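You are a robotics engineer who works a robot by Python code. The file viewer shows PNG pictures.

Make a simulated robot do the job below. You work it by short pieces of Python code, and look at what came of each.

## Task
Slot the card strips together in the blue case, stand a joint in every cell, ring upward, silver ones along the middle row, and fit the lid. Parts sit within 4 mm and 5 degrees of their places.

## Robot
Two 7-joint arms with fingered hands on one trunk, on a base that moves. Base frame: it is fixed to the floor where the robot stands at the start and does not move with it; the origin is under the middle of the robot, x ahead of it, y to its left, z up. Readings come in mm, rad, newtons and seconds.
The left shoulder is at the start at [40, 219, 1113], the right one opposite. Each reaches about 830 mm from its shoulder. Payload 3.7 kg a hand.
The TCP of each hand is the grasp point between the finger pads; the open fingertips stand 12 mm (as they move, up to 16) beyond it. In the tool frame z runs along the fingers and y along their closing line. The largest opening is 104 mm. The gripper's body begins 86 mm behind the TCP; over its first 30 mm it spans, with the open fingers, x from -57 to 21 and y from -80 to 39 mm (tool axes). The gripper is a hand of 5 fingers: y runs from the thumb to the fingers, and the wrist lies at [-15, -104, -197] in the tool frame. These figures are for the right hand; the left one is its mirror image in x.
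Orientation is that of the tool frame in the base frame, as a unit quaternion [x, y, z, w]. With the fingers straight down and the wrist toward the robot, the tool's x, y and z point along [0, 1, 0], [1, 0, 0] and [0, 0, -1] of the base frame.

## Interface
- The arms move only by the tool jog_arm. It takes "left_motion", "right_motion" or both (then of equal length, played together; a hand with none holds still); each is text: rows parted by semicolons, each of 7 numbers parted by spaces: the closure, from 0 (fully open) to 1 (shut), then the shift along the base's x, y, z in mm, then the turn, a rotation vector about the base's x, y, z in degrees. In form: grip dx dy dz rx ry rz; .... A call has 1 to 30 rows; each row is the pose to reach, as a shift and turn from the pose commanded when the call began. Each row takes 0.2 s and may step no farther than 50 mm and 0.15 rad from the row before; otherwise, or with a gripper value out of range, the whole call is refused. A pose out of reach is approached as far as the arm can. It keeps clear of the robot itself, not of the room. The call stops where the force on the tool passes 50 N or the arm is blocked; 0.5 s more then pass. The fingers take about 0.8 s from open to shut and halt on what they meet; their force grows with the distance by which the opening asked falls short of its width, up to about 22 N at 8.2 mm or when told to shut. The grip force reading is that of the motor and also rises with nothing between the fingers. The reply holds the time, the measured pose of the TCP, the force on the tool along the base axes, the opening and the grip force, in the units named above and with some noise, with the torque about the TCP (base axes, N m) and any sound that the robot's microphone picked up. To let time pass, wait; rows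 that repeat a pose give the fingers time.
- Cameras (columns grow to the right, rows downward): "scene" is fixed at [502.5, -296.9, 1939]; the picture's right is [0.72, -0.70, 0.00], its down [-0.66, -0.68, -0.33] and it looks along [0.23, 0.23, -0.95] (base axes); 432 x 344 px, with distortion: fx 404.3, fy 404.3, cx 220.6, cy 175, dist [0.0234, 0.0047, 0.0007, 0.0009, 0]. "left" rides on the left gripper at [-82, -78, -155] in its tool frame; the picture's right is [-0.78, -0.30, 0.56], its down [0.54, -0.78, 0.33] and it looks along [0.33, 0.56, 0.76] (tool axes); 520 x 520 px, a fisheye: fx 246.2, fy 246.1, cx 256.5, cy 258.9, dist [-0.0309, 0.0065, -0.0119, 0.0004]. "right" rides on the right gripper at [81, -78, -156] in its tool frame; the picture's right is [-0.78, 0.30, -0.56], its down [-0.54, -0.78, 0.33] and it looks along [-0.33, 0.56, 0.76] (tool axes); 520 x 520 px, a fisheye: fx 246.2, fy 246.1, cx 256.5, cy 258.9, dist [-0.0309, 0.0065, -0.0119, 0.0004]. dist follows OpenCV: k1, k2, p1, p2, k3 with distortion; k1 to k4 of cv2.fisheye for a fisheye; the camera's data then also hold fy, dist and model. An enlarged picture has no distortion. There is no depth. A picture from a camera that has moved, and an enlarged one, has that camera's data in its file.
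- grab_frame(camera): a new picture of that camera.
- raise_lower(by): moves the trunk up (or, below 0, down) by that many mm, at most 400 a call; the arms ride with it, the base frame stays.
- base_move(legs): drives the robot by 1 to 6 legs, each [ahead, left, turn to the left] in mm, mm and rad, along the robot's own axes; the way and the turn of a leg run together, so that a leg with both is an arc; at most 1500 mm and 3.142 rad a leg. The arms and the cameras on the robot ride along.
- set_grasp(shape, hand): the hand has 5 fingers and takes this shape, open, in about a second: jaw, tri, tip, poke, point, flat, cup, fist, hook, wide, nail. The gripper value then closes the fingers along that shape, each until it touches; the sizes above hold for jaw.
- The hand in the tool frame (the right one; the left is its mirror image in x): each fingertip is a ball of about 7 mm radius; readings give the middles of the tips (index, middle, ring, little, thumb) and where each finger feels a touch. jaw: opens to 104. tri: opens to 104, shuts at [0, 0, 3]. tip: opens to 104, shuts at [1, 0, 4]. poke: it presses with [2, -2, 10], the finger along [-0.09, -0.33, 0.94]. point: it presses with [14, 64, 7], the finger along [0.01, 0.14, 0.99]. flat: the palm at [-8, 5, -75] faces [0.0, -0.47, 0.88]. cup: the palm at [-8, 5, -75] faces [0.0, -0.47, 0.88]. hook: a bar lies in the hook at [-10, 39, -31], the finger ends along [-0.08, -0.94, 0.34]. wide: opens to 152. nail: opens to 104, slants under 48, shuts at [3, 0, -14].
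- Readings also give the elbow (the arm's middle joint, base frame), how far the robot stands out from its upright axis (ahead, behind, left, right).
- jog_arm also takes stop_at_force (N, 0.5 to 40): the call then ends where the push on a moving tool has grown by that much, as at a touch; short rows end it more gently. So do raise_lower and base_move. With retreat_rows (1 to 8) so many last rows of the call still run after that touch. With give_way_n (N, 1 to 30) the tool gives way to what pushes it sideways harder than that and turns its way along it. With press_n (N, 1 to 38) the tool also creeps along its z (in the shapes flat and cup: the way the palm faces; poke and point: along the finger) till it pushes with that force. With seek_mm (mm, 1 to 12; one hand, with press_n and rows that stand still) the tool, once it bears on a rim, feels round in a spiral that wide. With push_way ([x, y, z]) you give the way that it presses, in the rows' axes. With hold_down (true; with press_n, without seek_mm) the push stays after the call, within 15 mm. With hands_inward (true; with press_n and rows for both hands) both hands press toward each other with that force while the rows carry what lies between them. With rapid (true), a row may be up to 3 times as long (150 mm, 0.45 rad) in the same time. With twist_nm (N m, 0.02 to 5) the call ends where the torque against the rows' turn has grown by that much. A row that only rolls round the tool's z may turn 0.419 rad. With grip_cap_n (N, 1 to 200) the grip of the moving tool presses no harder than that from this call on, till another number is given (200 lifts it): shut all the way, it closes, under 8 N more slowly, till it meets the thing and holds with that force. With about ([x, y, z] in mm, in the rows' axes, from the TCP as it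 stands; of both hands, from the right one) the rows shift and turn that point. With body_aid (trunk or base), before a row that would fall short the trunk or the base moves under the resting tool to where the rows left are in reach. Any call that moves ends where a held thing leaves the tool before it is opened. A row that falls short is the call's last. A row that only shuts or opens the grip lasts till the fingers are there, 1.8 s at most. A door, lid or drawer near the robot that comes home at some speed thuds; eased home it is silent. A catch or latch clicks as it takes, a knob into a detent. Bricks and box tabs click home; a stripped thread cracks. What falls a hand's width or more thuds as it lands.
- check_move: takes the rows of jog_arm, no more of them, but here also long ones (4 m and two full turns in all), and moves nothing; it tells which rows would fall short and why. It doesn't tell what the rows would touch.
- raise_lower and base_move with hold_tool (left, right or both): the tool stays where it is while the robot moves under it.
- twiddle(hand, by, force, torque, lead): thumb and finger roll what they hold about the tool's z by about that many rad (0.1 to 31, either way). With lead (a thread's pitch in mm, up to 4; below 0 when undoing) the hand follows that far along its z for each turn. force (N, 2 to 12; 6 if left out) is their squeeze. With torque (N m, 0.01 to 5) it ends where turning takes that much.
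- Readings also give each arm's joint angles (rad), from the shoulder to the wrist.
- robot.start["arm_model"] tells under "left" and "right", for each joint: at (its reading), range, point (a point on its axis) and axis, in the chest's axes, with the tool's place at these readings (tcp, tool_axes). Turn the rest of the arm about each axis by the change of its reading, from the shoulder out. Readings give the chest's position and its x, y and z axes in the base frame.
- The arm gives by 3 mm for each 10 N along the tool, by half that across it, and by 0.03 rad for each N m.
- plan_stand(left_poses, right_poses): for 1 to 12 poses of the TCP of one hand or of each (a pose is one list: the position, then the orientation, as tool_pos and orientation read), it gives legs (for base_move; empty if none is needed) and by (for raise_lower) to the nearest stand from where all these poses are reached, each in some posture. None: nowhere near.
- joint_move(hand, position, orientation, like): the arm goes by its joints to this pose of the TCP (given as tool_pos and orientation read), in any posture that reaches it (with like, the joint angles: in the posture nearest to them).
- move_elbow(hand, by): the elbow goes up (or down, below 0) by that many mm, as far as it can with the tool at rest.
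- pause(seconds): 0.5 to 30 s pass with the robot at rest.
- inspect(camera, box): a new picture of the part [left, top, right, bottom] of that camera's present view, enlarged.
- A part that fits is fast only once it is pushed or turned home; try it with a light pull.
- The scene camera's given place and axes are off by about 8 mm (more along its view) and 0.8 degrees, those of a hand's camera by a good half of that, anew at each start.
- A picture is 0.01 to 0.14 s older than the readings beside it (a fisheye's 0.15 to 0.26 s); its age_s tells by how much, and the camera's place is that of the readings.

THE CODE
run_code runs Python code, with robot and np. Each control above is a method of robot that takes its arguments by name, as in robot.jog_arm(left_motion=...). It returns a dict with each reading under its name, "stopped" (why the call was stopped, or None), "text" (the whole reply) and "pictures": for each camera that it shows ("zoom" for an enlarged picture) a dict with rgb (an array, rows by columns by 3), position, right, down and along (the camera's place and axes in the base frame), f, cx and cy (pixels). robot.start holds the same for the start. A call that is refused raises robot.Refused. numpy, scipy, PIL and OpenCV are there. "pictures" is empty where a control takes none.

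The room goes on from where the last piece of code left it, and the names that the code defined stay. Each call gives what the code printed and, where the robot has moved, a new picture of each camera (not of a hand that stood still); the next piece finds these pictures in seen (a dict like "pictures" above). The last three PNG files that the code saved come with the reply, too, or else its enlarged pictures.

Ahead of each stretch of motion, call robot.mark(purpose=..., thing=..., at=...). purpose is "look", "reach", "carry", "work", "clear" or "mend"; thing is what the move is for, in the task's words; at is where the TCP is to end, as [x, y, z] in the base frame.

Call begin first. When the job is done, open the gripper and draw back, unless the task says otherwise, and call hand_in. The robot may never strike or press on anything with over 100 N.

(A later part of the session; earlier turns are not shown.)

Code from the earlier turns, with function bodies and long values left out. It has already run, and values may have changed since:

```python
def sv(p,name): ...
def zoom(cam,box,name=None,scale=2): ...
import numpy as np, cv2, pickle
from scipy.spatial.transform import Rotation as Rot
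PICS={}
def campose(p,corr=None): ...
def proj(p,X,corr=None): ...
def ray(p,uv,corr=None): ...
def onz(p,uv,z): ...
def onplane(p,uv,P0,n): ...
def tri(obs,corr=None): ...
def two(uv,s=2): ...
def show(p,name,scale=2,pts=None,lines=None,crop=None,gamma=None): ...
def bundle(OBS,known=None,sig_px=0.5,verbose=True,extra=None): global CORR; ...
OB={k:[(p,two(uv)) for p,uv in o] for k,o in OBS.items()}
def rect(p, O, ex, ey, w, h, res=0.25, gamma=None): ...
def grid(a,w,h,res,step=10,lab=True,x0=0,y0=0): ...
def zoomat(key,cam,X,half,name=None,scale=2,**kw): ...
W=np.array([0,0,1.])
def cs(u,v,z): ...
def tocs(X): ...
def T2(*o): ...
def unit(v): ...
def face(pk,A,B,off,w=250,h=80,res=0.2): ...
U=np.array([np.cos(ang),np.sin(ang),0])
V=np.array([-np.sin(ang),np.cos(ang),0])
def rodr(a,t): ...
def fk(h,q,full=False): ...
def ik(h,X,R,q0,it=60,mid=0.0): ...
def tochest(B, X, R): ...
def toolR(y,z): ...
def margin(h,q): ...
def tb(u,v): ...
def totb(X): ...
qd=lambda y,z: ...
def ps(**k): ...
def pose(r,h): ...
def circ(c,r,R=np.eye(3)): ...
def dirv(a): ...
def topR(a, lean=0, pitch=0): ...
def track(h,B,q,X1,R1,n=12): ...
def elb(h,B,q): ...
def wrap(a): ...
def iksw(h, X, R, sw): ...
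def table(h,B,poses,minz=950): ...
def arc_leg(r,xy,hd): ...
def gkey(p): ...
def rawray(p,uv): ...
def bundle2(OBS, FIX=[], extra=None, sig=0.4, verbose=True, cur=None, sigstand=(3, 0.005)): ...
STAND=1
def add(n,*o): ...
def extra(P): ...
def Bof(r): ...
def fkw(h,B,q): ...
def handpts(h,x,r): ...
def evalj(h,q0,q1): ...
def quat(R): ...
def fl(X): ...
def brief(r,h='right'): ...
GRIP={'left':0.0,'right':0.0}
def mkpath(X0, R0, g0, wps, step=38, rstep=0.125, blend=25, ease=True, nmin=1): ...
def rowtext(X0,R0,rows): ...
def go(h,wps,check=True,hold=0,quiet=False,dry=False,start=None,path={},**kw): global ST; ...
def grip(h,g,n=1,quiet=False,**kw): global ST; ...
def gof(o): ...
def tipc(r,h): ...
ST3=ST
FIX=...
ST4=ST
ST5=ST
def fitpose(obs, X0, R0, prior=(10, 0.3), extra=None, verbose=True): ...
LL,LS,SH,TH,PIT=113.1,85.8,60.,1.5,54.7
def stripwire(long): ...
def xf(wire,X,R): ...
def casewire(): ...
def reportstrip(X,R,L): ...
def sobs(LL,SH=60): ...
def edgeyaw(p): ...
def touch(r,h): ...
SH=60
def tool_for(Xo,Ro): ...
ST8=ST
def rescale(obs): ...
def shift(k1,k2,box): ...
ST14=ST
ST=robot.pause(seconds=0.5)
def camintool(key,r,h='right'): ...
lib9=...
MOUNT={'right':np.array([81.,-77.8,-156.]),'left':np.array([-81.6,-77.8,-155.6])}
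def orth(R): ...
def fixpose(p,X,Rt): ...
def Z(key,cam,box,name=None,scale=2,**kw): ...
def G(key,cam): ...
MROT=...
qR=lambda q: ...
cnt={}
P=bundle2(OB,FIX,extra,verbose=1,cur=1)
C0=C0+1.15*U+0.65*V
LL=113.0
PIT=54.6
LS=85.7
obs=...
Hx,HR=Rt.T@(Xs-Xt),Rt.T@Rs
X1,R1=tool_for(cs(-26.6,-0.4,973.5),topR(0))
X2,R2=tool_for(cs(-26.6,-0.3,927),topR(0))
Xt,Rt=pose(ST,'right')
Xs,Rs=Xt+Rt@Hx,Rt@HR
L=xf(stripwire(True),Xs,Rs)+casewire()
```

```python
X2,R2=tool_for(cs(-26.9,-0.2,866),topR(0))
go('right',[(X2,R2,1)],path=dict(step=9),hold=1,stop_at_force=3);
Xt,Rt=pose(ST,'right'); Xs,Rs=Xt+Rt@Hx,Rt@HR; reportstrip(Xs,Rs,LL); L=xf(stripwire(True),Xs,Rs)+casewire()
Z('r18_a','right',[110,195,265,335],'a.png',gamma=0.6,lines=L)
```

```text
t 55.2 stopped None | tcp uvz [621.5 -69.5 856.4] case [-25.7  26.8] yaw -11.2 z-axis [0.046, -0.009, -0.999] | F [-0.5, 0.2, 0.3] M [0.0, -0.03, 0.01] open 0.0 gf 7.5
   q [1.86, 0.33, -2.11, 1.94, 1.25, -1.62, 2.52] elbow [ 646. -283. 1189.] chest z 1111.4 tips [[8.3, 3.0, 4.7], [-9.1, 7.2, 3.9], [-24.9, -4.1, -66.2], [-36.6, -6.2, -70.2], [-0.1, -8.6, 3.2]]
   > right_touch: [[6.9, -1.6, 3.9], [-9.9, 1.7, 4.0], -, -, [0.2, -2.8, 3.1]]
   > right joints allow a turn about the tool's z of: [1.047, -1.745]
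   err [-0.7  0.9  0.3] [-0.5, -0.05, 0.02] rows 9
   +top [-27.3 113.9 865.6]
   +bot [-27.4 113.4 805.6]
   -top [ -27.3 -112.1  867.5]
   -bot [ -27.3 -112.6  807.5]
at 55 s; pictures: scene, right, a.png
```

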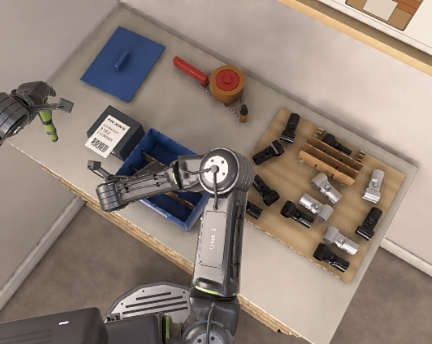

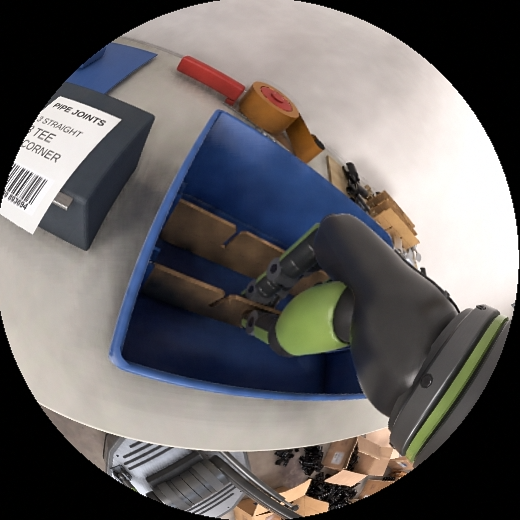

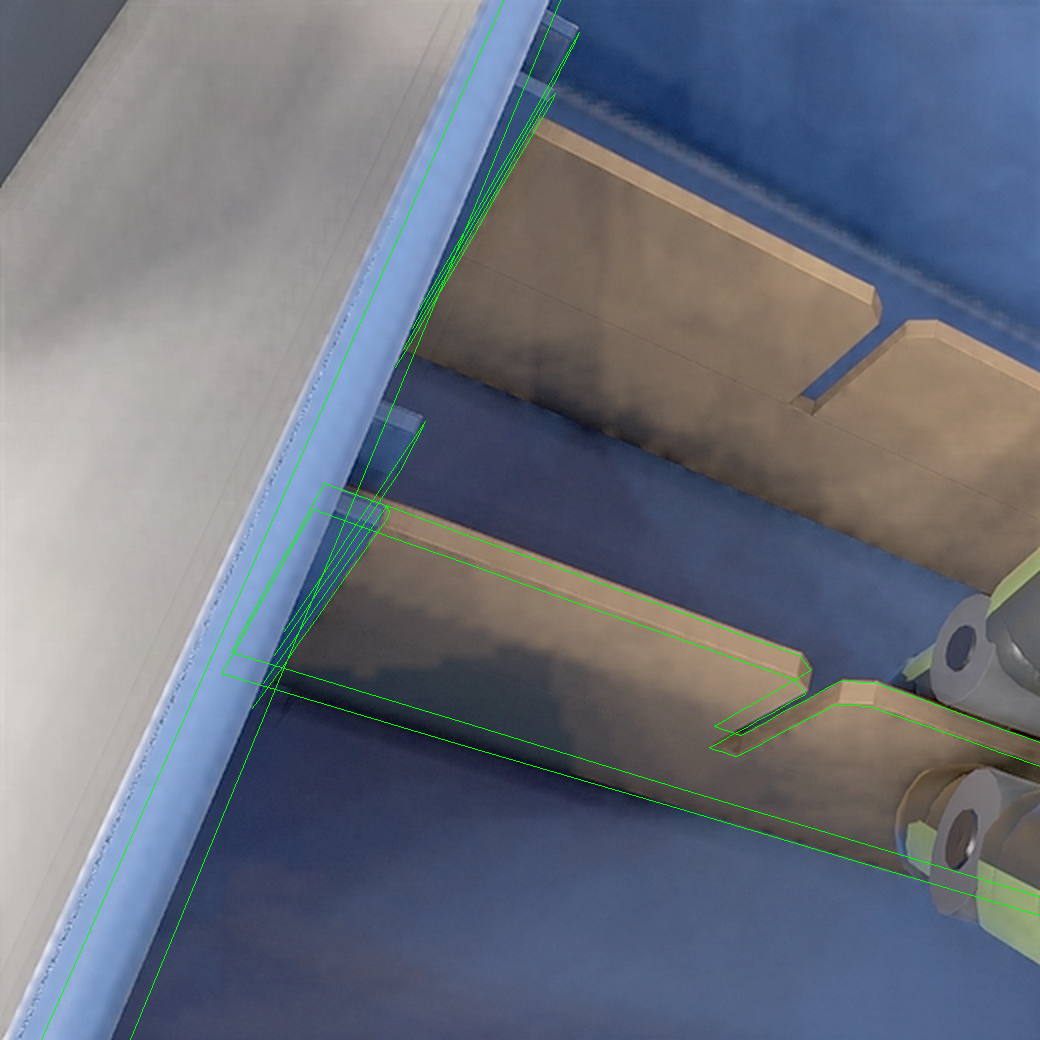

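```python
S1=(P['S1_l']+P['S1_r'])/2
Xg=S1-2.0*U; Xg[2]=862.5; Rg=topR(-0.5,0,5)
X0,R0=pose(ST,'right')
robot.mark(purpose='clear',thing='second long card strip',at=fl(X0+[0,0,100]))
grip('right',gof(18),quiet=True)
robot.mark(purpose='reach',thing='short card strip',at=fl(Xg))
go('right',[(X0+[0,0,95],R0,gof(22),30),(tb(830,-350)+965*W,Rg,gof(40),50),(Xg+[0,0,75]-10*U,Rg,gof(60))]);
ST=robot.set_grasp(shape='tip',hand='right'); GRIP['right']=0
go('right',[(Xg+[0,0,32]-2*U,Rg,gof(15))],hold=3);
PP=[P[k] for k in P]; tp=tipc(ST,'right')
Z('r19','right',[125,175,345,415],'a.png',pts=PP,lines=[[P['S1_l'],P['S1_r']],[P['S2_l'],P['S2_r']]]+sum([circ(t,7) for t in tp[[0,4]]],[]))
Z('s19','scene',[112,122,228,234],'b.png',lines=xf(stripwire(True),cs(27.3,0,867),topR(0))+xf(stripwire(True),cs(-27.3,0,867),topR(0)),gamma=0.7)
```

```text
t 61.0 stopped None | tcp uvz [ 907.9 -455.3  938.5] case [ 260.8 -359.1] yaw -0.5 z-axis [0.08, 0.001, -0.997] | F [-0.6, -0.3, 0.0] M [0.01, -0.04, 0.02] open 58.4 gf 0.0
   q [2.2, 1.71, -2.07, 1.75, 0.98, -1.2, 0.86] elbow [ 565. -659. 1089.] chest z 1112.6 tips [[8.5, 37.0, 4.0], [-8.1, 37.3, 3.7], [-24.8, -7.4, -56.0], [-36.3, -8.6, -62.7], [-0.2, -37.9, 3.3]]
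   > right joints allow a turn about the tool's z of: [2.618, -2.269]
   err [ 1.3 -2.2  1. ] [0.02, 0.43, -0.04] rows 17
t 64.0 stopped None | tcp uvz [ 913.7 -451.7  892.4] case [ 266.5 -355.4] yaw -0.5 z-axis [0.09, -0.001, -0.996] | F [-0.6, -0.3, 0.3] M [0.01, -0.02, 0.04] open 17.4 gf 0.1
   q [2.12, 1.69, -2.15, 1.73, 0.92, -1.06, 0.96] elbow [ 569. -656. 1094.] chest z 1112.6 tips [[1.0, 14.0, 4.0], [-8.4, -4.0, -47.1], [-25.1, -7.3, -54.9], [-36.3, -8.6, -62.7], [-0.4, -16.4, 2.9]]
   > left_mean force: [-0.16, -0.08, -0.19]
   > right_mean force: [0.14, 0.34, -0.14]
   > right joints allow a turn about the tool's z of: [2.618, -2.094]
   err [-1.7  0.8 -2.1] [0.0, -0.14, 0.04] rows 8
at 64 s; pictures: scene, right, a.png, b.png
```

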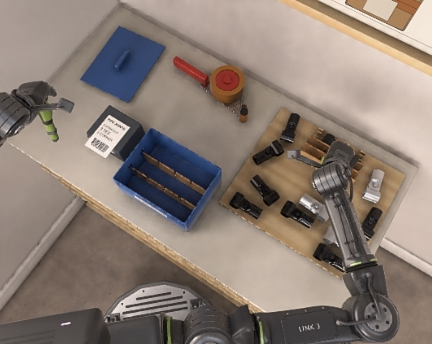

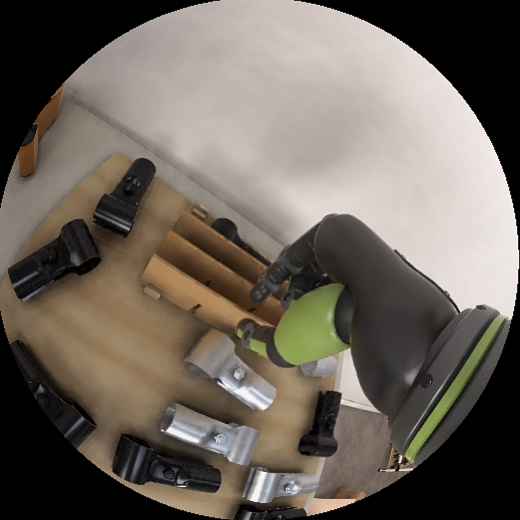

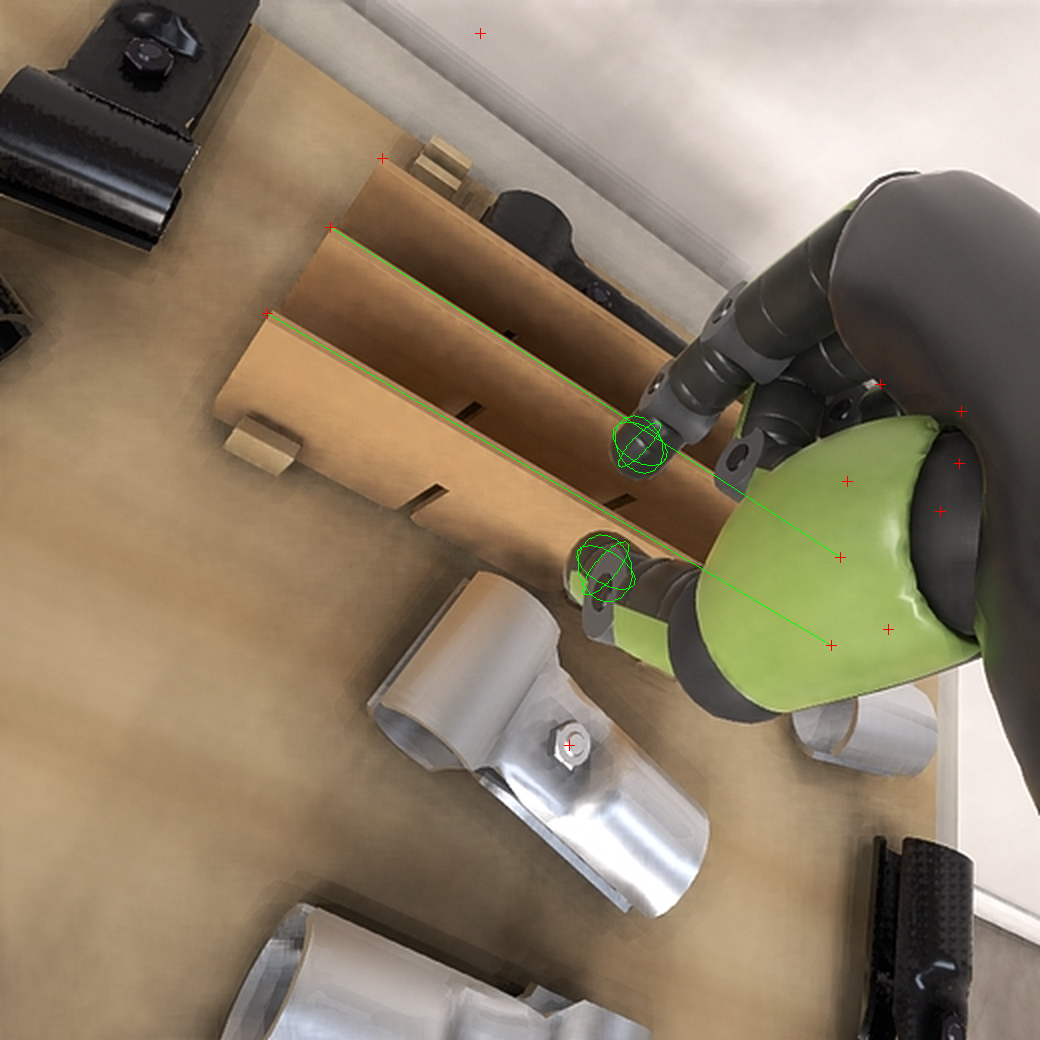

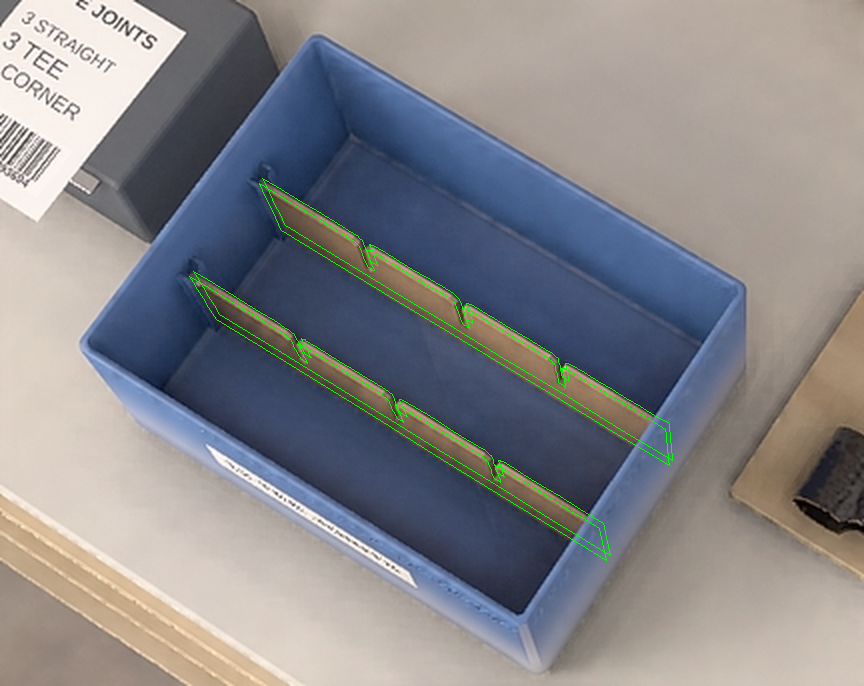

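```python
Xg=S1-1.5*U; Xg[2]=863
go('right',[(Xg,Rg,gof(15))],path=dict(step=18));
grip('right',1.0,grip_cap_n=7)
Z('r20','right',[125,175,345,415],'a.png',pts=PP,lines=[[P['S1_l'],P['S1_r']],[P['S2_l'],P['S2_r']]]);
```

```text
t 65.0 stopped None | tcp uvz [ 917.2 -452.6  864.3] case [ 270.  -356.3] yaw -0.5 z-axis [0.09, -0.001, -0.996] | F [0.3, -0.1, -0.1] M [-0.01, -0.01, -0.01] open 16.5 gf 0.0
   q [2.06, 1.66, -2.2, 1.7, 0.89, -0.96, 1.02] elbow [ 576. -652. 1097.] chest z 1112.6 tips [[1.8, 14.6, 4.5], [-8.4, -4.0, -47.1], [-25.1, -7.3, -54.9], [-36.3, -8.6, -62.7], [-0.1, -15.8, 3.2]]
   > right joints allow a turn about the tool's z of: [2.443, -2.094]
   err [-0.6  0.2  1.3] [0.0, -0.14, 0.04] rows 3
t 66.5 stopped None | tcp uvz [ 917.7 -452.5  864.6] case [ 270.5 -356.2] yaw -0.5 z-axis [0.09, -0.001, -0.996] | F [0.4, -0.4, 0.0] M [0.0, -0.01, 0.0] open 0.1 gf 7.0
   q [2.06, 1.66, -2.2, 1.7, 0.89, -0.96, 1.02] elbow [ 574. -654. 1096.] chest z 1112.6 tips [[2.1, 3.5, 4.0], [-9.7, -4.8, -52.1], [-24.9, -7.0, -59.3], [-34.8, -7.5, -66.1], [0.0, -10.5, 2.5]]
   > left_mean force: [0.34, -0.07, 0.02]
   > right_mean force: [0.37, -0.17, 0.36]
   > right_touch: [[1.7, -0.8, 3.8], -, -, -, [-0.3, -3.9, 2.5]]
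   > right joints allow a turn about the tool's z of: [2.443, -2.094]
at 67 s; pictures: scene, right, a.png
```

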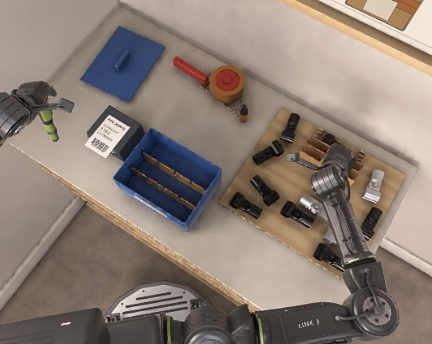

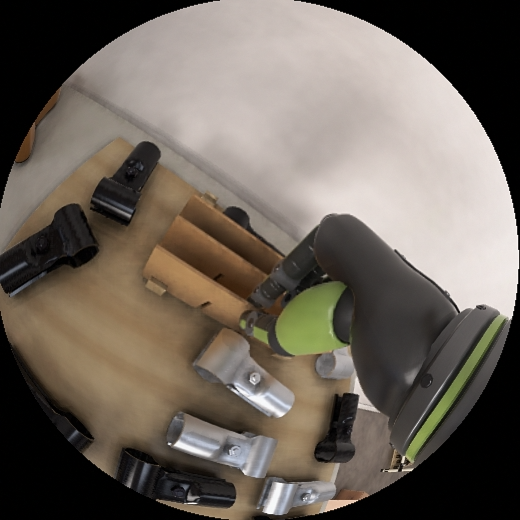

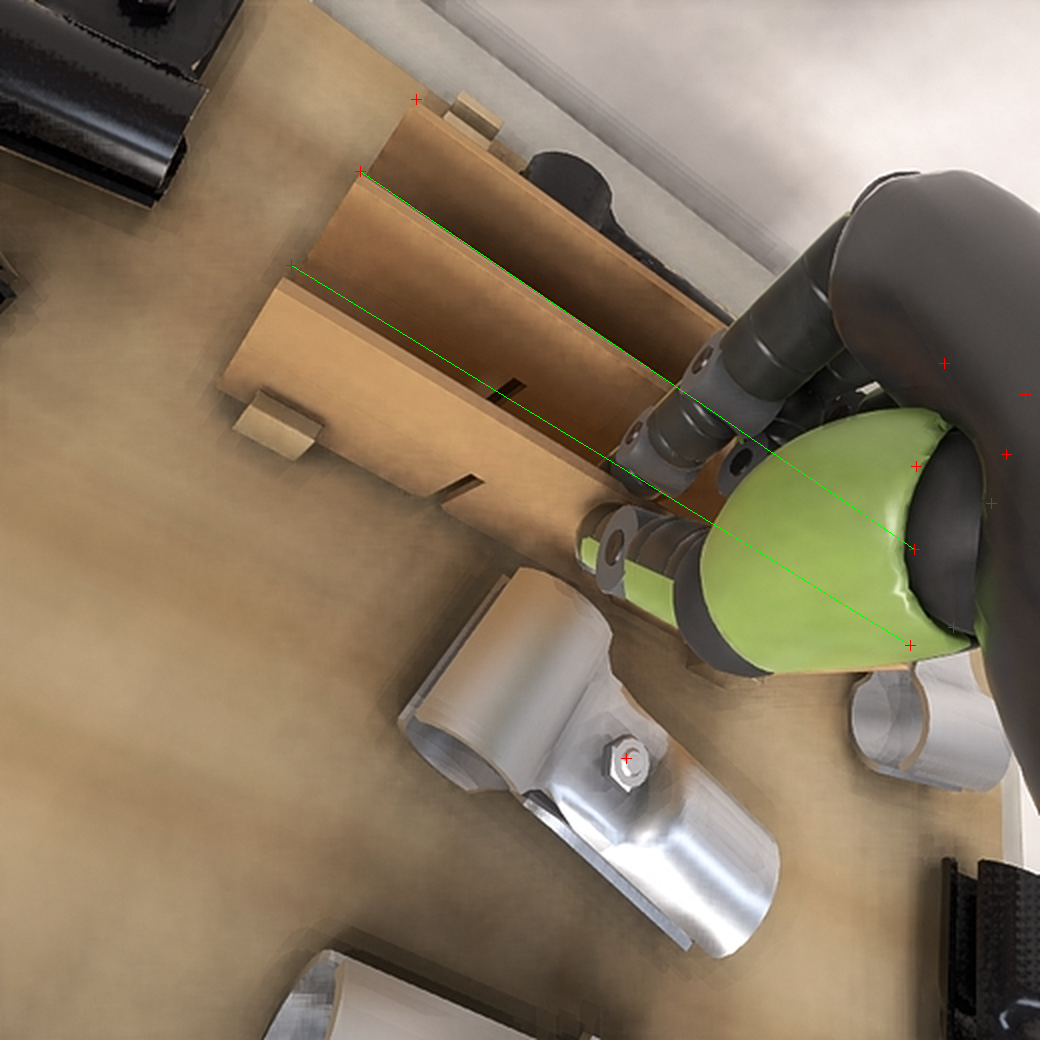

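```python
X0,R0=pose(ST,'right')
Xh=cs(0,0,978); Rh=topR(88,0,4)
robot.mark(purpose='carry',thing='short card strip',at=fl(cs(0,0,862)))
wps=[(X0+[0,0,35],R0,1),(X0+[0,0,100]-5*U,R0,1,30),(tb(750,-240)+998*W,topR(50,0,4),1,60),(Xh+[0,0,10]+10*U-12*V,Rh,1,15),(Xh,Rh,1)]
go('right',wps,hold=3);
Xt,Rt=pose(ST,'right')
Z('r21_a','right',[110,195,265,335],'a.png',gamma=0.8)
Z('r21_f','right',[235,290,365,420],'b.png',gamma=0.8)
Z('s21','scene',[125,122,228,225],'c.png',gamma=0.8)
```

```text
t 70.7 stopped None | tcp uvz [647.  -96.9 978.7] case [-0.1 -0.7] yaw 87.6 z-axis [-0.007, 0.066, -0.998] | F [0.0, 0.6, -0.5] M [0.02, -0.01, 0.0] open 0.1 gf 7.1
   q [2.03, 1.06, -1.93, 2.04, 1.67, -0.81, 0.18] elbow [ 665. -508. 1181.] chest z 1111.9 tips [[1.4, 7.4, 3.7], [-9.4, -2.5, -59.4], [-24.8, -3.7, -65.5], [-36.9, -4.4, -71.0], [0.7, -6.3, 3.5]]
   > left_mean force: [-0.06, -0.26, -0.06]
   > right_mean force: [0.15, 0.07, -0.01]
   > right_touch: [[2.0, 0.1, 4.2], -, -, -, [1.0, -2.3, 3.3]]
   > right joints allow a turn about the tool's z of: [3.142, -3.142]
   err [ 0.  -0.7  0.7] [-0.36, 0.48, -0.36] rows 20
at 71 s; pictures: scene, right, a.png, b.png, c.png
```

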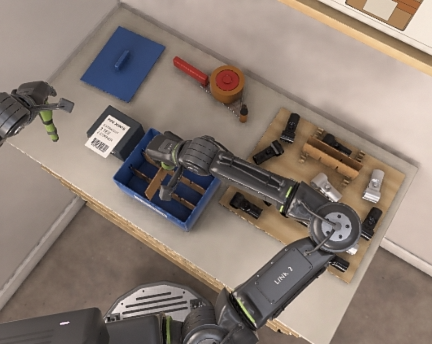

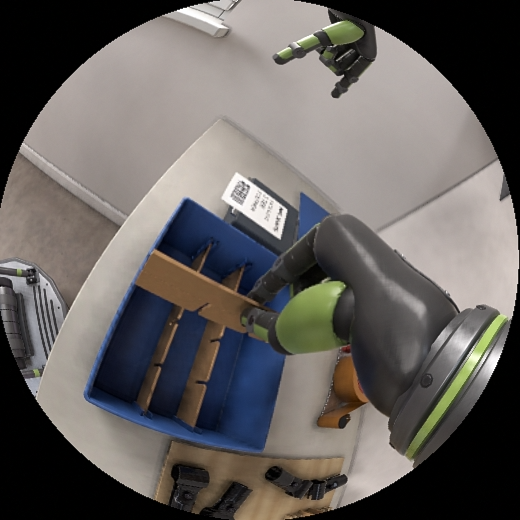

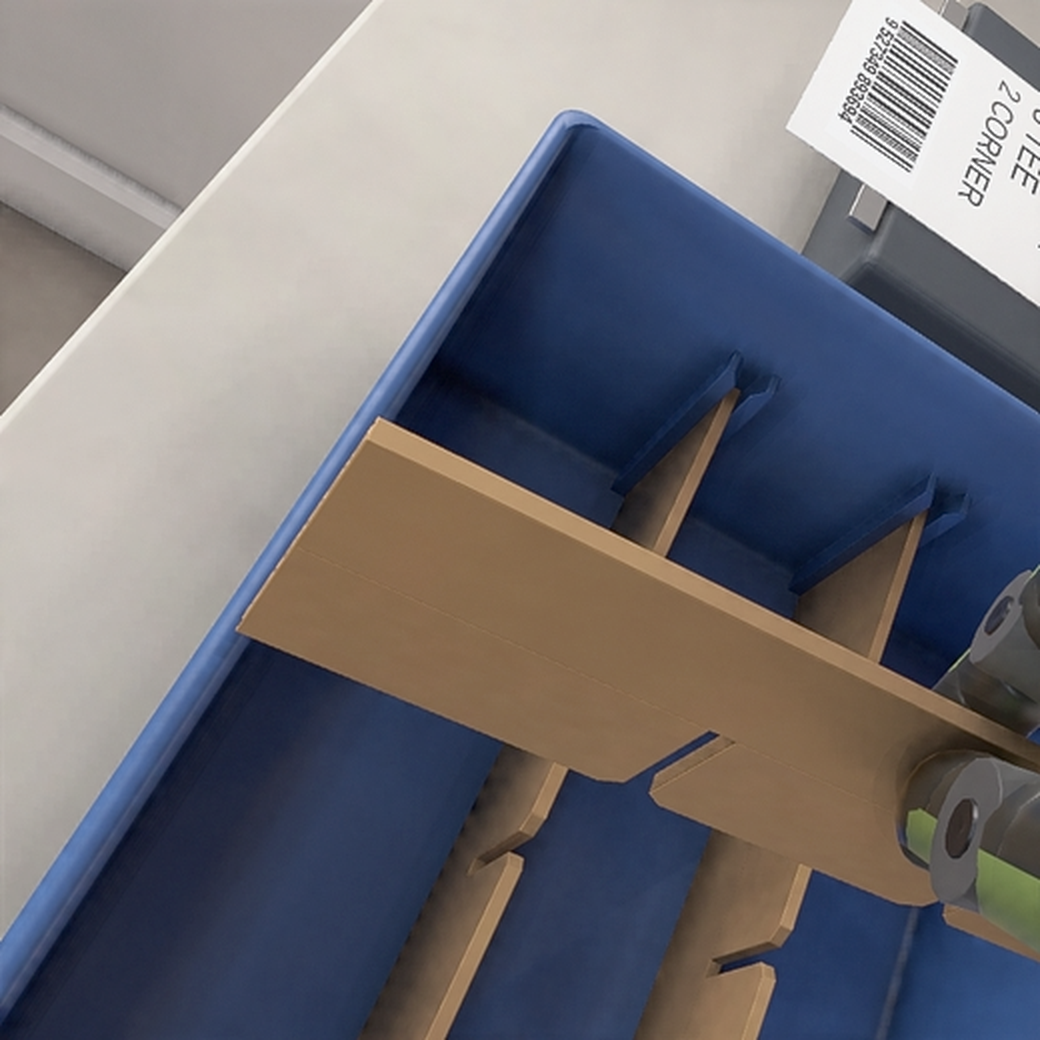

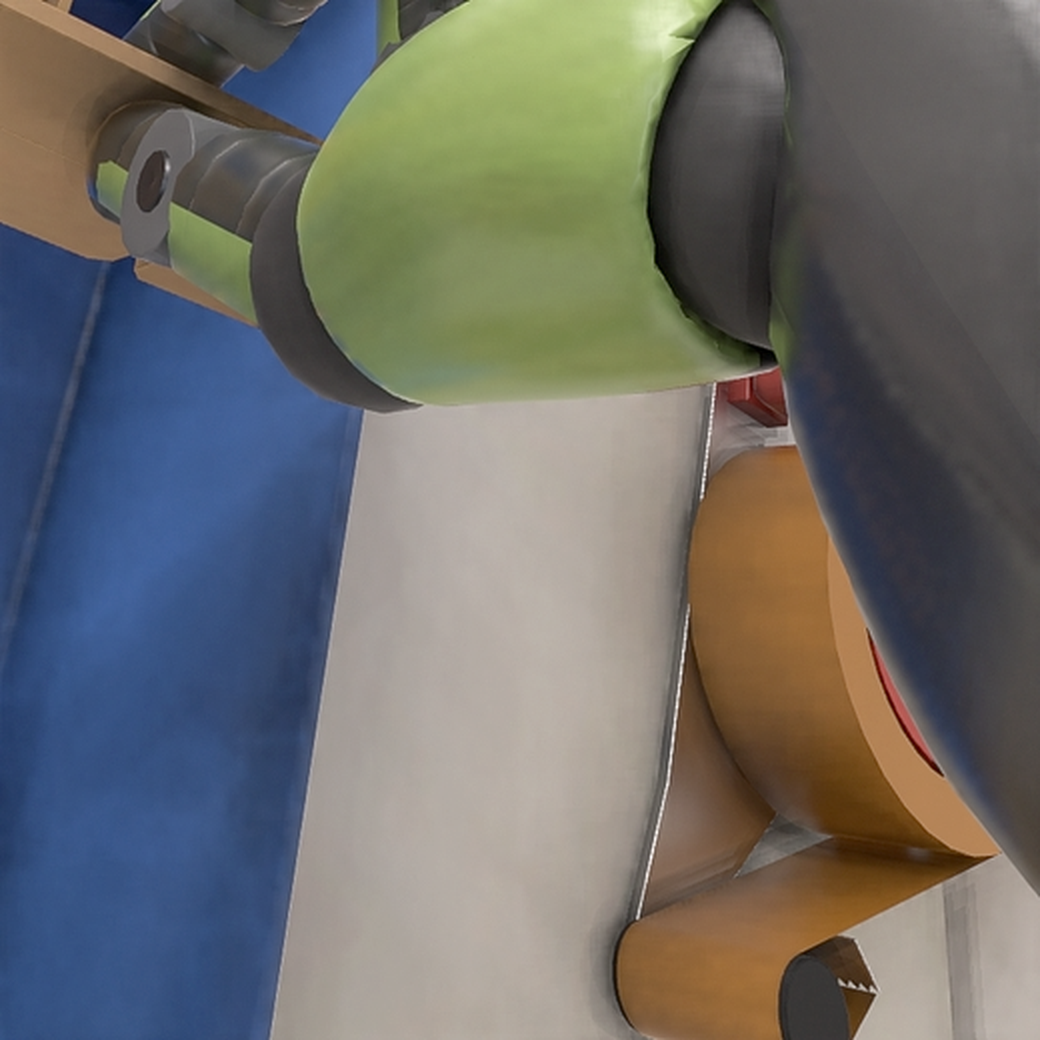

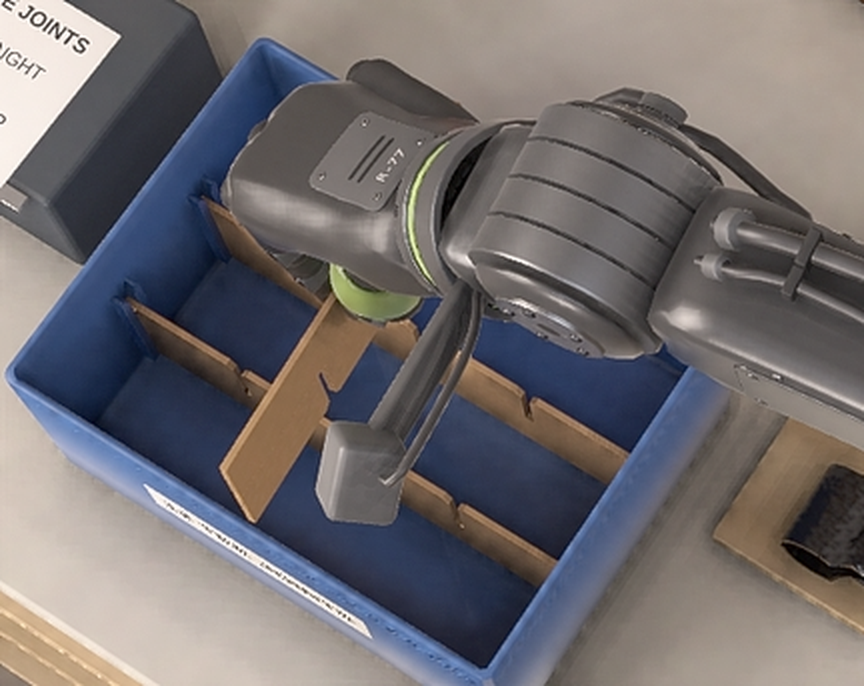

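```python
HP2=PIT/2
def sobsS(k,tn,tf,bn,s1,s2,c1,c2,more=[]):
    return [(k,tn,(LS,-TH,0)),(k,tf,(LS,TH,0)),(k,bn,(LS,-TH,60)),(k,s1,(HP2+2,-TH,29.5)),(k,s2,(HP2-2,-TH,29.5)),(k,c1,(HP2+2,-TH,57)),(k,c2,(HP2-2,-TH,57))]+more
obs=sobsS('r21_a',(368,439),(378,418),(238,630),(715,732),(736,742),(625,781),(650,794),[('r21_a',(1039,745),(LS,TH,0),(-LS,TH,0)),('r21_f',(258,325),(LS,-TH,60),(-LS,-TH,60)),('r21_f',(318,140),(LS,TH,0),(-LS,TH,0))])
Xs,Rs=fitpose(obs,cs(0,0,984),topR(90)); reportstrip(Xs,Rs,LS); Hx,HR=Rt.T@(Xs-Xt),Rt.T@Rs; print(Hx,np.degrees(Rot.from_matrix(HR).as_rotvec()))
LONGS=xf(stripwire(True),cs(27.3,0,867),topR(0))+xf(stripwire(True),cs(-27.3,0,867),topR(0))
L=xf(stripwire(False),Xs,Rs)+casewire()+LONGS
show('r21_a','a.png',gamma=0.8,lines=L)
zoomat('s21b','scene',Xs+Rs@[60,0,30],20,'b.png',gamma=0.8,lines=L)
Z('l21','left',[440,230,510,340],'c.png',gamma=0.8,lines=L)
Z('r21_h','right',[265,5,385,105])
```

```text
sd [0.16, 0.44, 0.74] [0.25, 0.29, 0.18]
res [0.18, 0.11, 0.11, 0.42, 0.23, 0.24, 0.33, -0.02, -0.24, 0.19]
   +top [-85.2  -6.  987.1]
   +bot [-87.1  -8.2 927.2]
   -top [ 85.7   5.4 981.2]
   -bot [ 83.8   3.1 921.3]
[-0.3  0.7 -5.4] [ 5.9  1.5 -6.1]
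at 71 s; pictures: a.png, b.png, c.png
```

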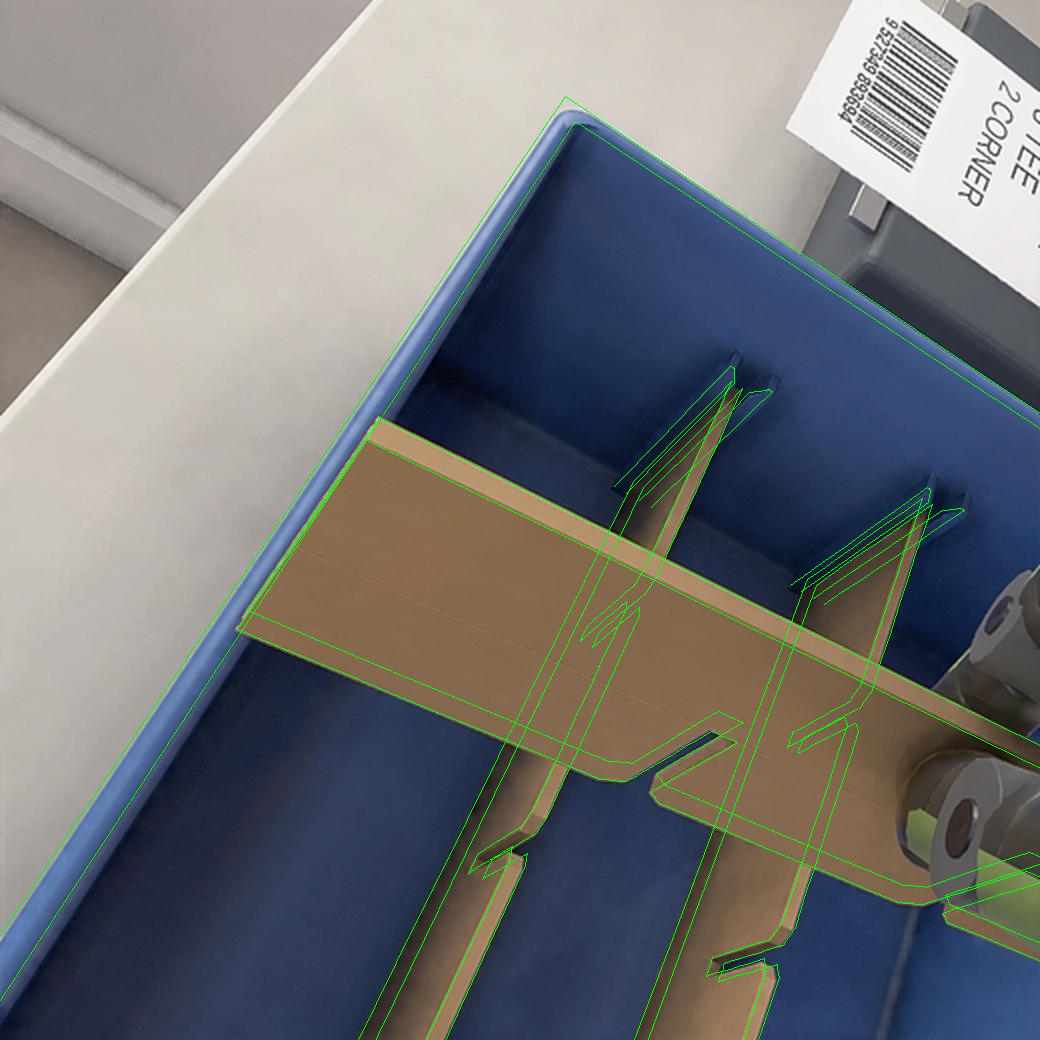

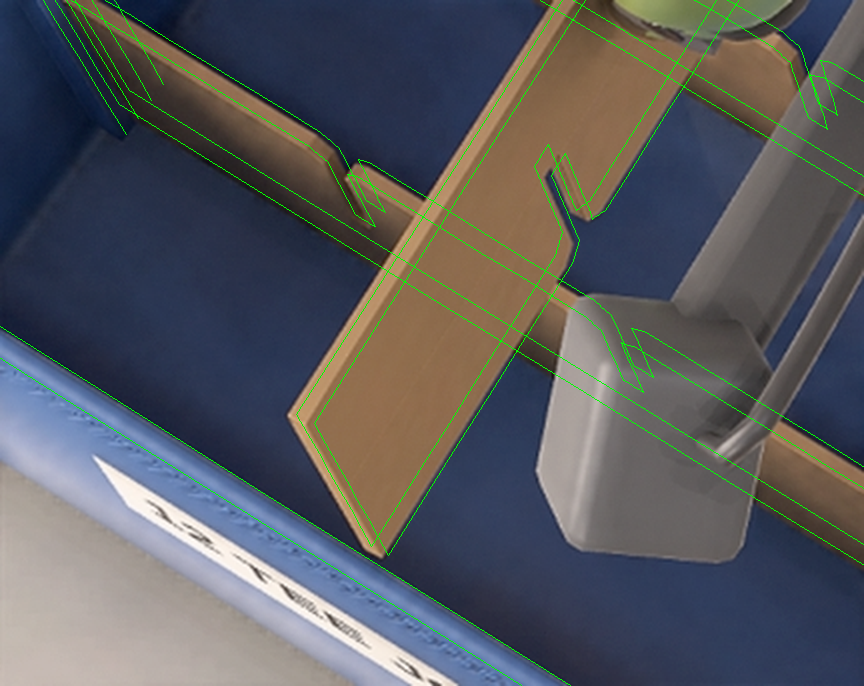

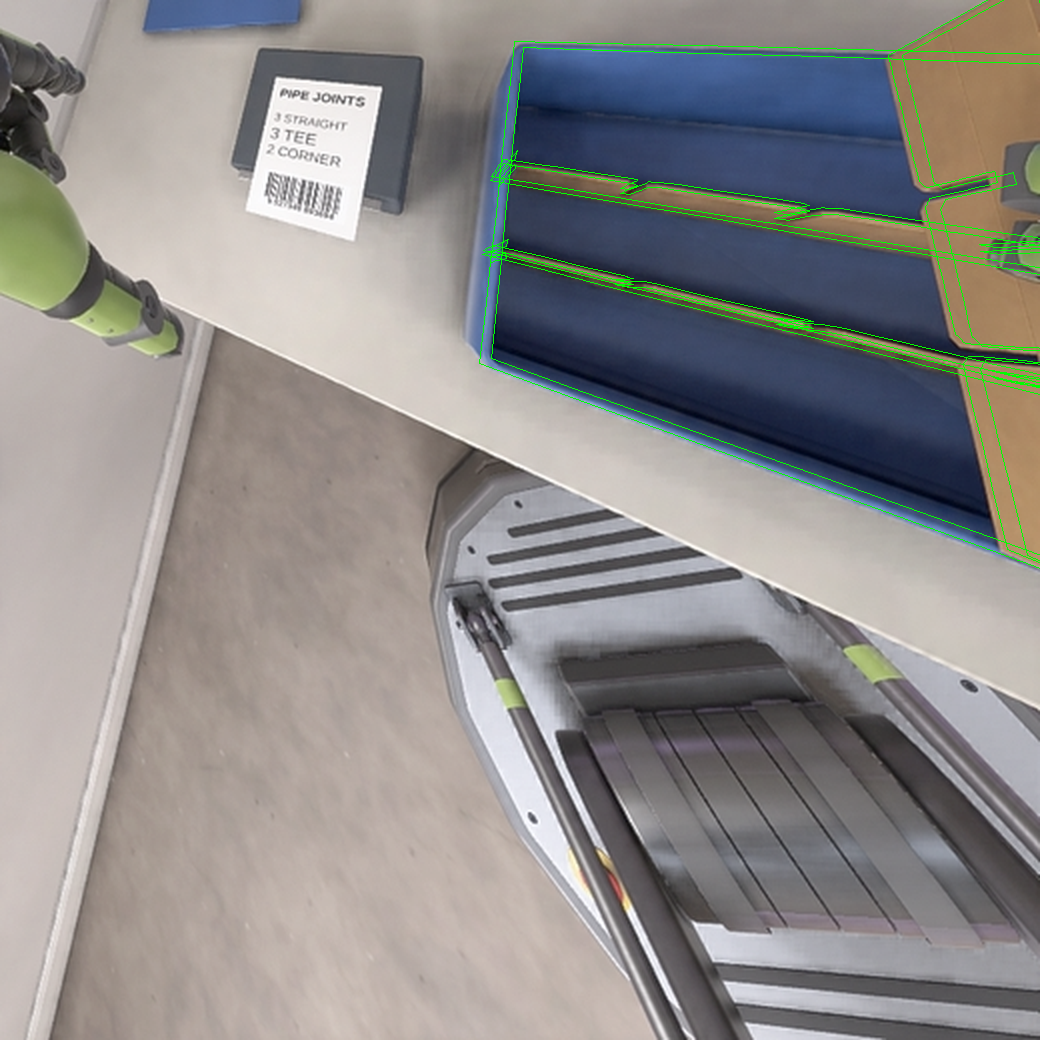

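```python
obs+= [('s21b',(288,415),(LS,TH,0)),('s21b',(382,557),(LS,-TH,60)),('s21b',(366,548),(LS,TH,60)),('l21',(887,55),(-LS,TH,60))]
Xs,Rs=fitpose(obs,Xs,Rs); reportstrip(Xs,Rs,LS); Hx,HR=Rt.T@(Xs-Xt),Rt.T@Rs; print(Hx,np.degrees(Rot.from_matrix(HR).as_rotvec()))
X,R=tool_for(cs(0,0,975.5),topR(90))
go('right',[(X,R,1)],path=dict(step=12,rstep=0.05),hold=3);
def look_short(n,v):
    global Xt,Rt,Xs,Rs,L
    Xt,Rt=pose(ST,'right'); Xs,Rs=Xt+Rt@Hx,Rt@HR; reportstrip(Xs,Rs,LS); L=xf(stripwire(False),Xs,Rs)+casewire()+LONGS
    Z('r%d_a'%n,'right',[110,195,265,335],'a.png',gamma=0.8,lines=L)
    zoomat('s%d'%n,'scene',Xs+Rs@[60,0,30],20,'b.png',gamma=0.8,lines=L)
    Z('l%d'%n,'left',[440,230,510,340],'c.png',gamma=0.8,lines=L)
look_short(22,0)
```

```text
sd [0.15, 0.33, 0.56] [0.23, 0.25, 0.15]
res [0.17, 0.1, 0.08, 0.53, 0.12, 0.23, 0.39, -0.01, -0.23, 0.2, 1.03, 0.95, 0.84, 0.32]
   +top [-85.2  -5.6 986.4]
   +bot [-87.   -7.9 926.5]
   -top [ 85.7   5.5 981. ]
   -bot [ 84.    3.2 921. ]
[-0.3  1.  -4.9] [ 5.9  1.4 -6.1]
t 72.0 stopped None | tcp uvz [648.6 -95.4 970.4] case [1.5 0.9] yaw 84.3 z-axis [0.038, 0.105, -0.994] | F [0.2, 0.0, -0.5] M [0.03, 0.01, 0.01] open 0.1 gf 7.1
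   q [2.02, 1.08, -1.95, 2.11, 1.5, -0.76, 0.35] elbow [ 659. -513. 1177.] chest z 1111.9 tips [[1.4, 7.4, 3.7], [-9.4, -2.5, -59.4], [-24.8, -3.7, -65.5], [-36.9, -4.4, -71.0], [0.7, -6.3, 3.5]]
   > left_mean force: [0.34, 0.05, -0.26]
   > right_mean force: [-0.12, -0.01, -0.35]
   > right_touch: [[2.5, 0.8, 3.9], -, -, -, [1.0, -2.0, 2.5]]
   > right joints allow a turn about the tool's z of: [2.967, -3.316]
   err [ 1.4  1.7 -0.1] [0.29, -0.51, 0.21] rows 6
   +top [-84.    1.  974.6]
   +bot [-83.4   1.2 914.6]
   -top [ 87.4   1.6 976.2]
   -bot [ 88.    1.8 916.2]
at 72 s; pictures: scene, right, a.png, b.png, c.png
```

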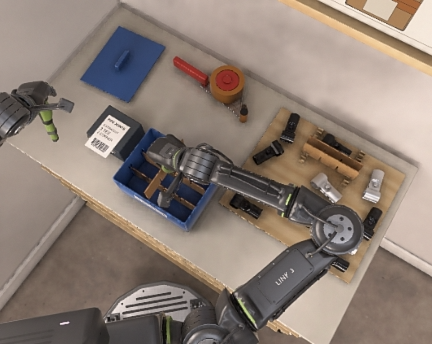

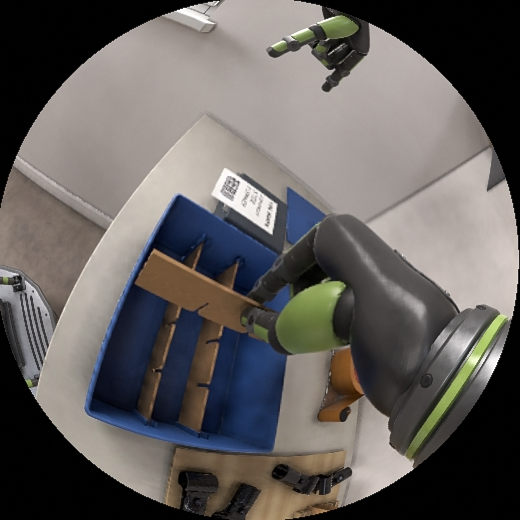

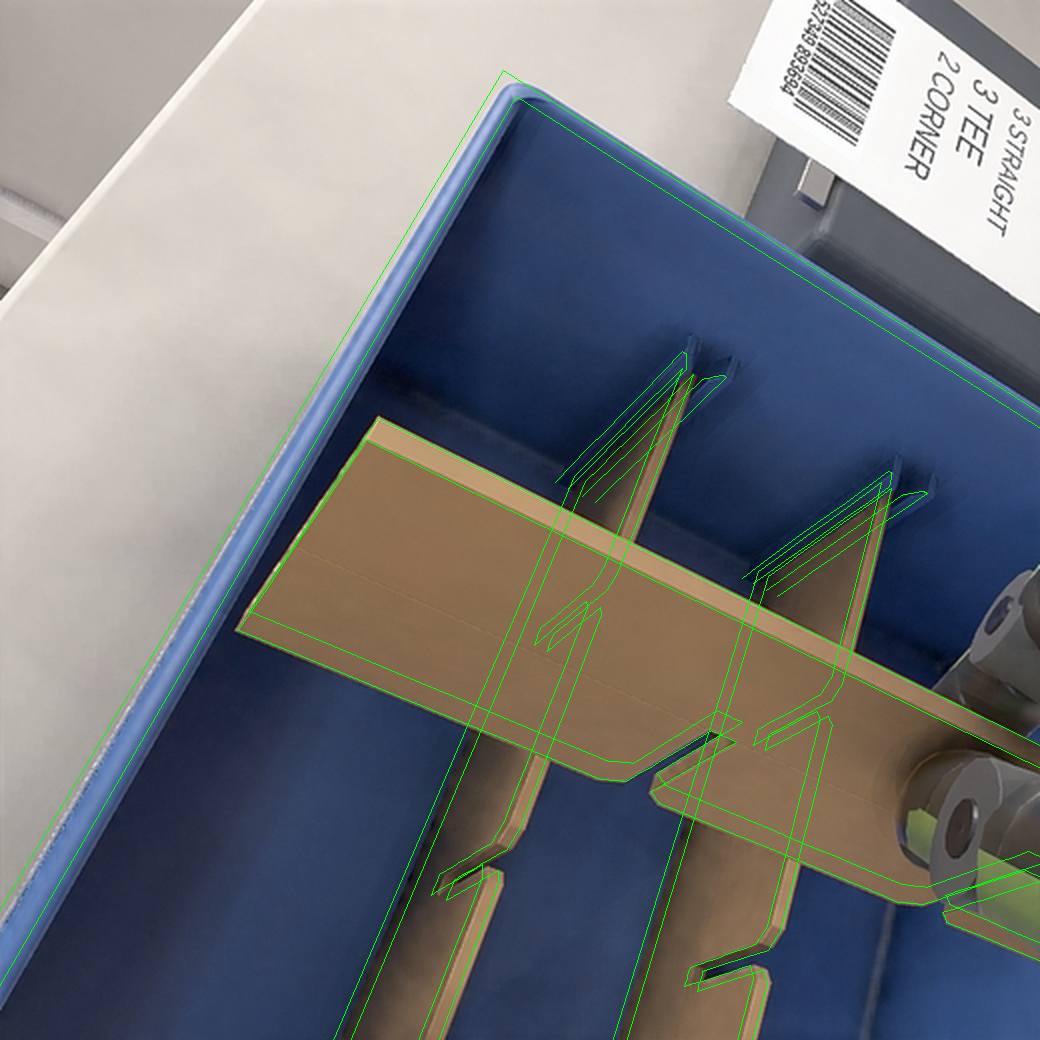

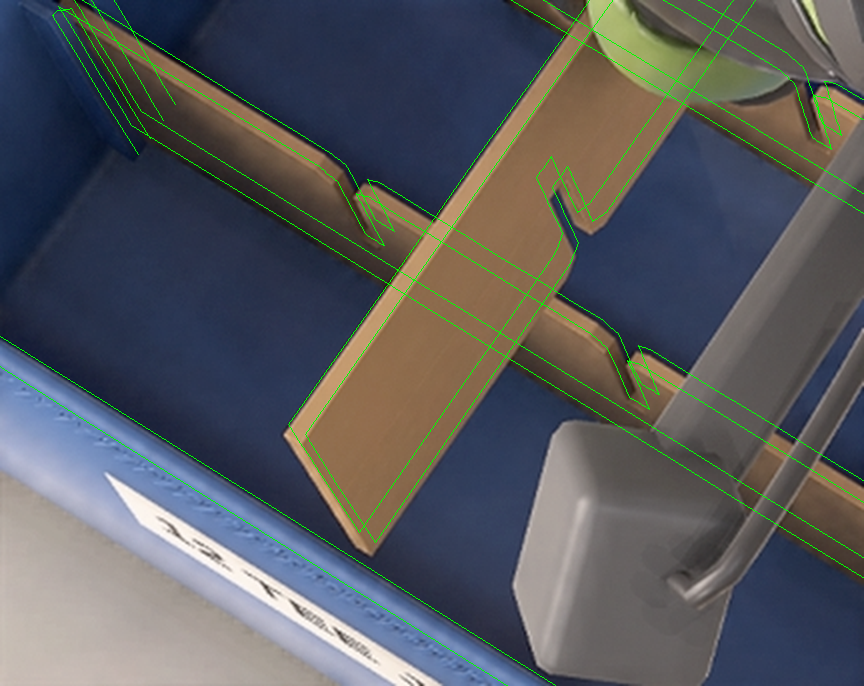

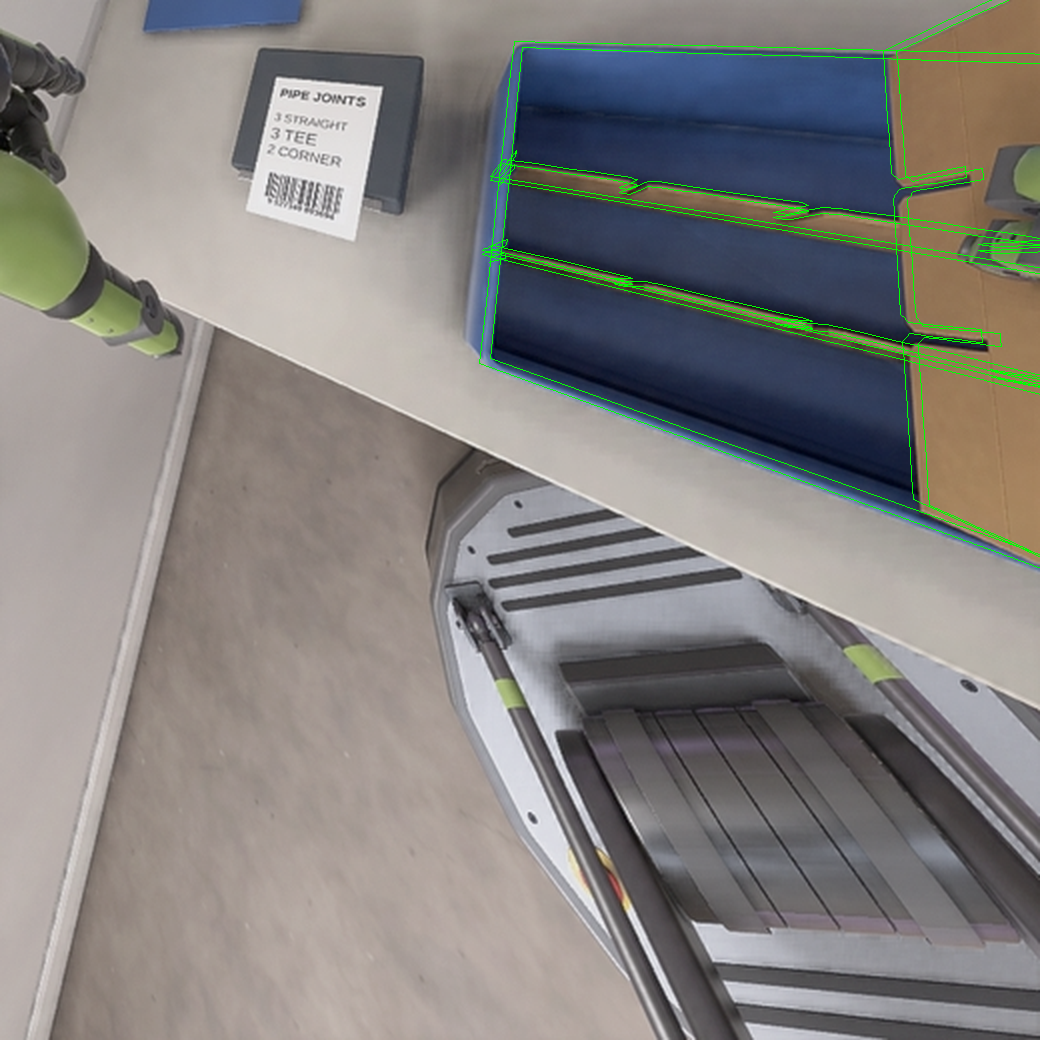

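```python
def held(h='right'):
    Xt,Rt=pose(ST,h); return Xt+Rt@Hx,Rt@HR
def creep(u,v,yaw,ztop,h='right',step=7,**kw):
    X,R=tool_for(cs(u,v,ztop),topR(yaw)); go(h,[(X,R,1)],path=dict(step=step,rstep=0.02),quiet=True,**kw)
    Xs,Rs=held(h); b=Xs+Rs@[0,0,60]
    print('t',ST['time'],ST['stopped'],'top',tocs(Xs),'bot',tocs(b),'rot',np.degrees(Rot.from_matrix(Rs@topR(yaw).T).as_rotvec()).round(2).tolist(),'F',ST[h+'_wrist_force'])
    return tocs(b)
b=creep(0.8,0.1,90,973.0)
if abs(b[0]-0.8)>0.6: b=creep(0.8,0.1,90,972.3)
if abs(b[0]-0.8)<=0.7:
    b=creep(0.8,0.1,90,962,step=5,hold=2)
look_short(23,0)
```

```text
t 72.7 None top [  0.1  -1.5 971.8] bot [  0.2  -1.5 911.8] rot [0.03, -0.06, 0.12] F [-0.4, -0.9, -0.1]
t 74.0 None top [ -0.3   1.  962.4] bot [ -0.4   1.  902.4] rot [0.01, 0.19, -0.21] F [-0.2, 0.4, -0.3]
   +top [-86.    1.3 962.7]
   +bot [-86.1   1.4 902.7]
   -top [ 85.4   0.7 962.1]
   -bot [ 85.2   0.7 902.1]
at 74 s; pictures: scene, right, a.png, b.png, c.png
```

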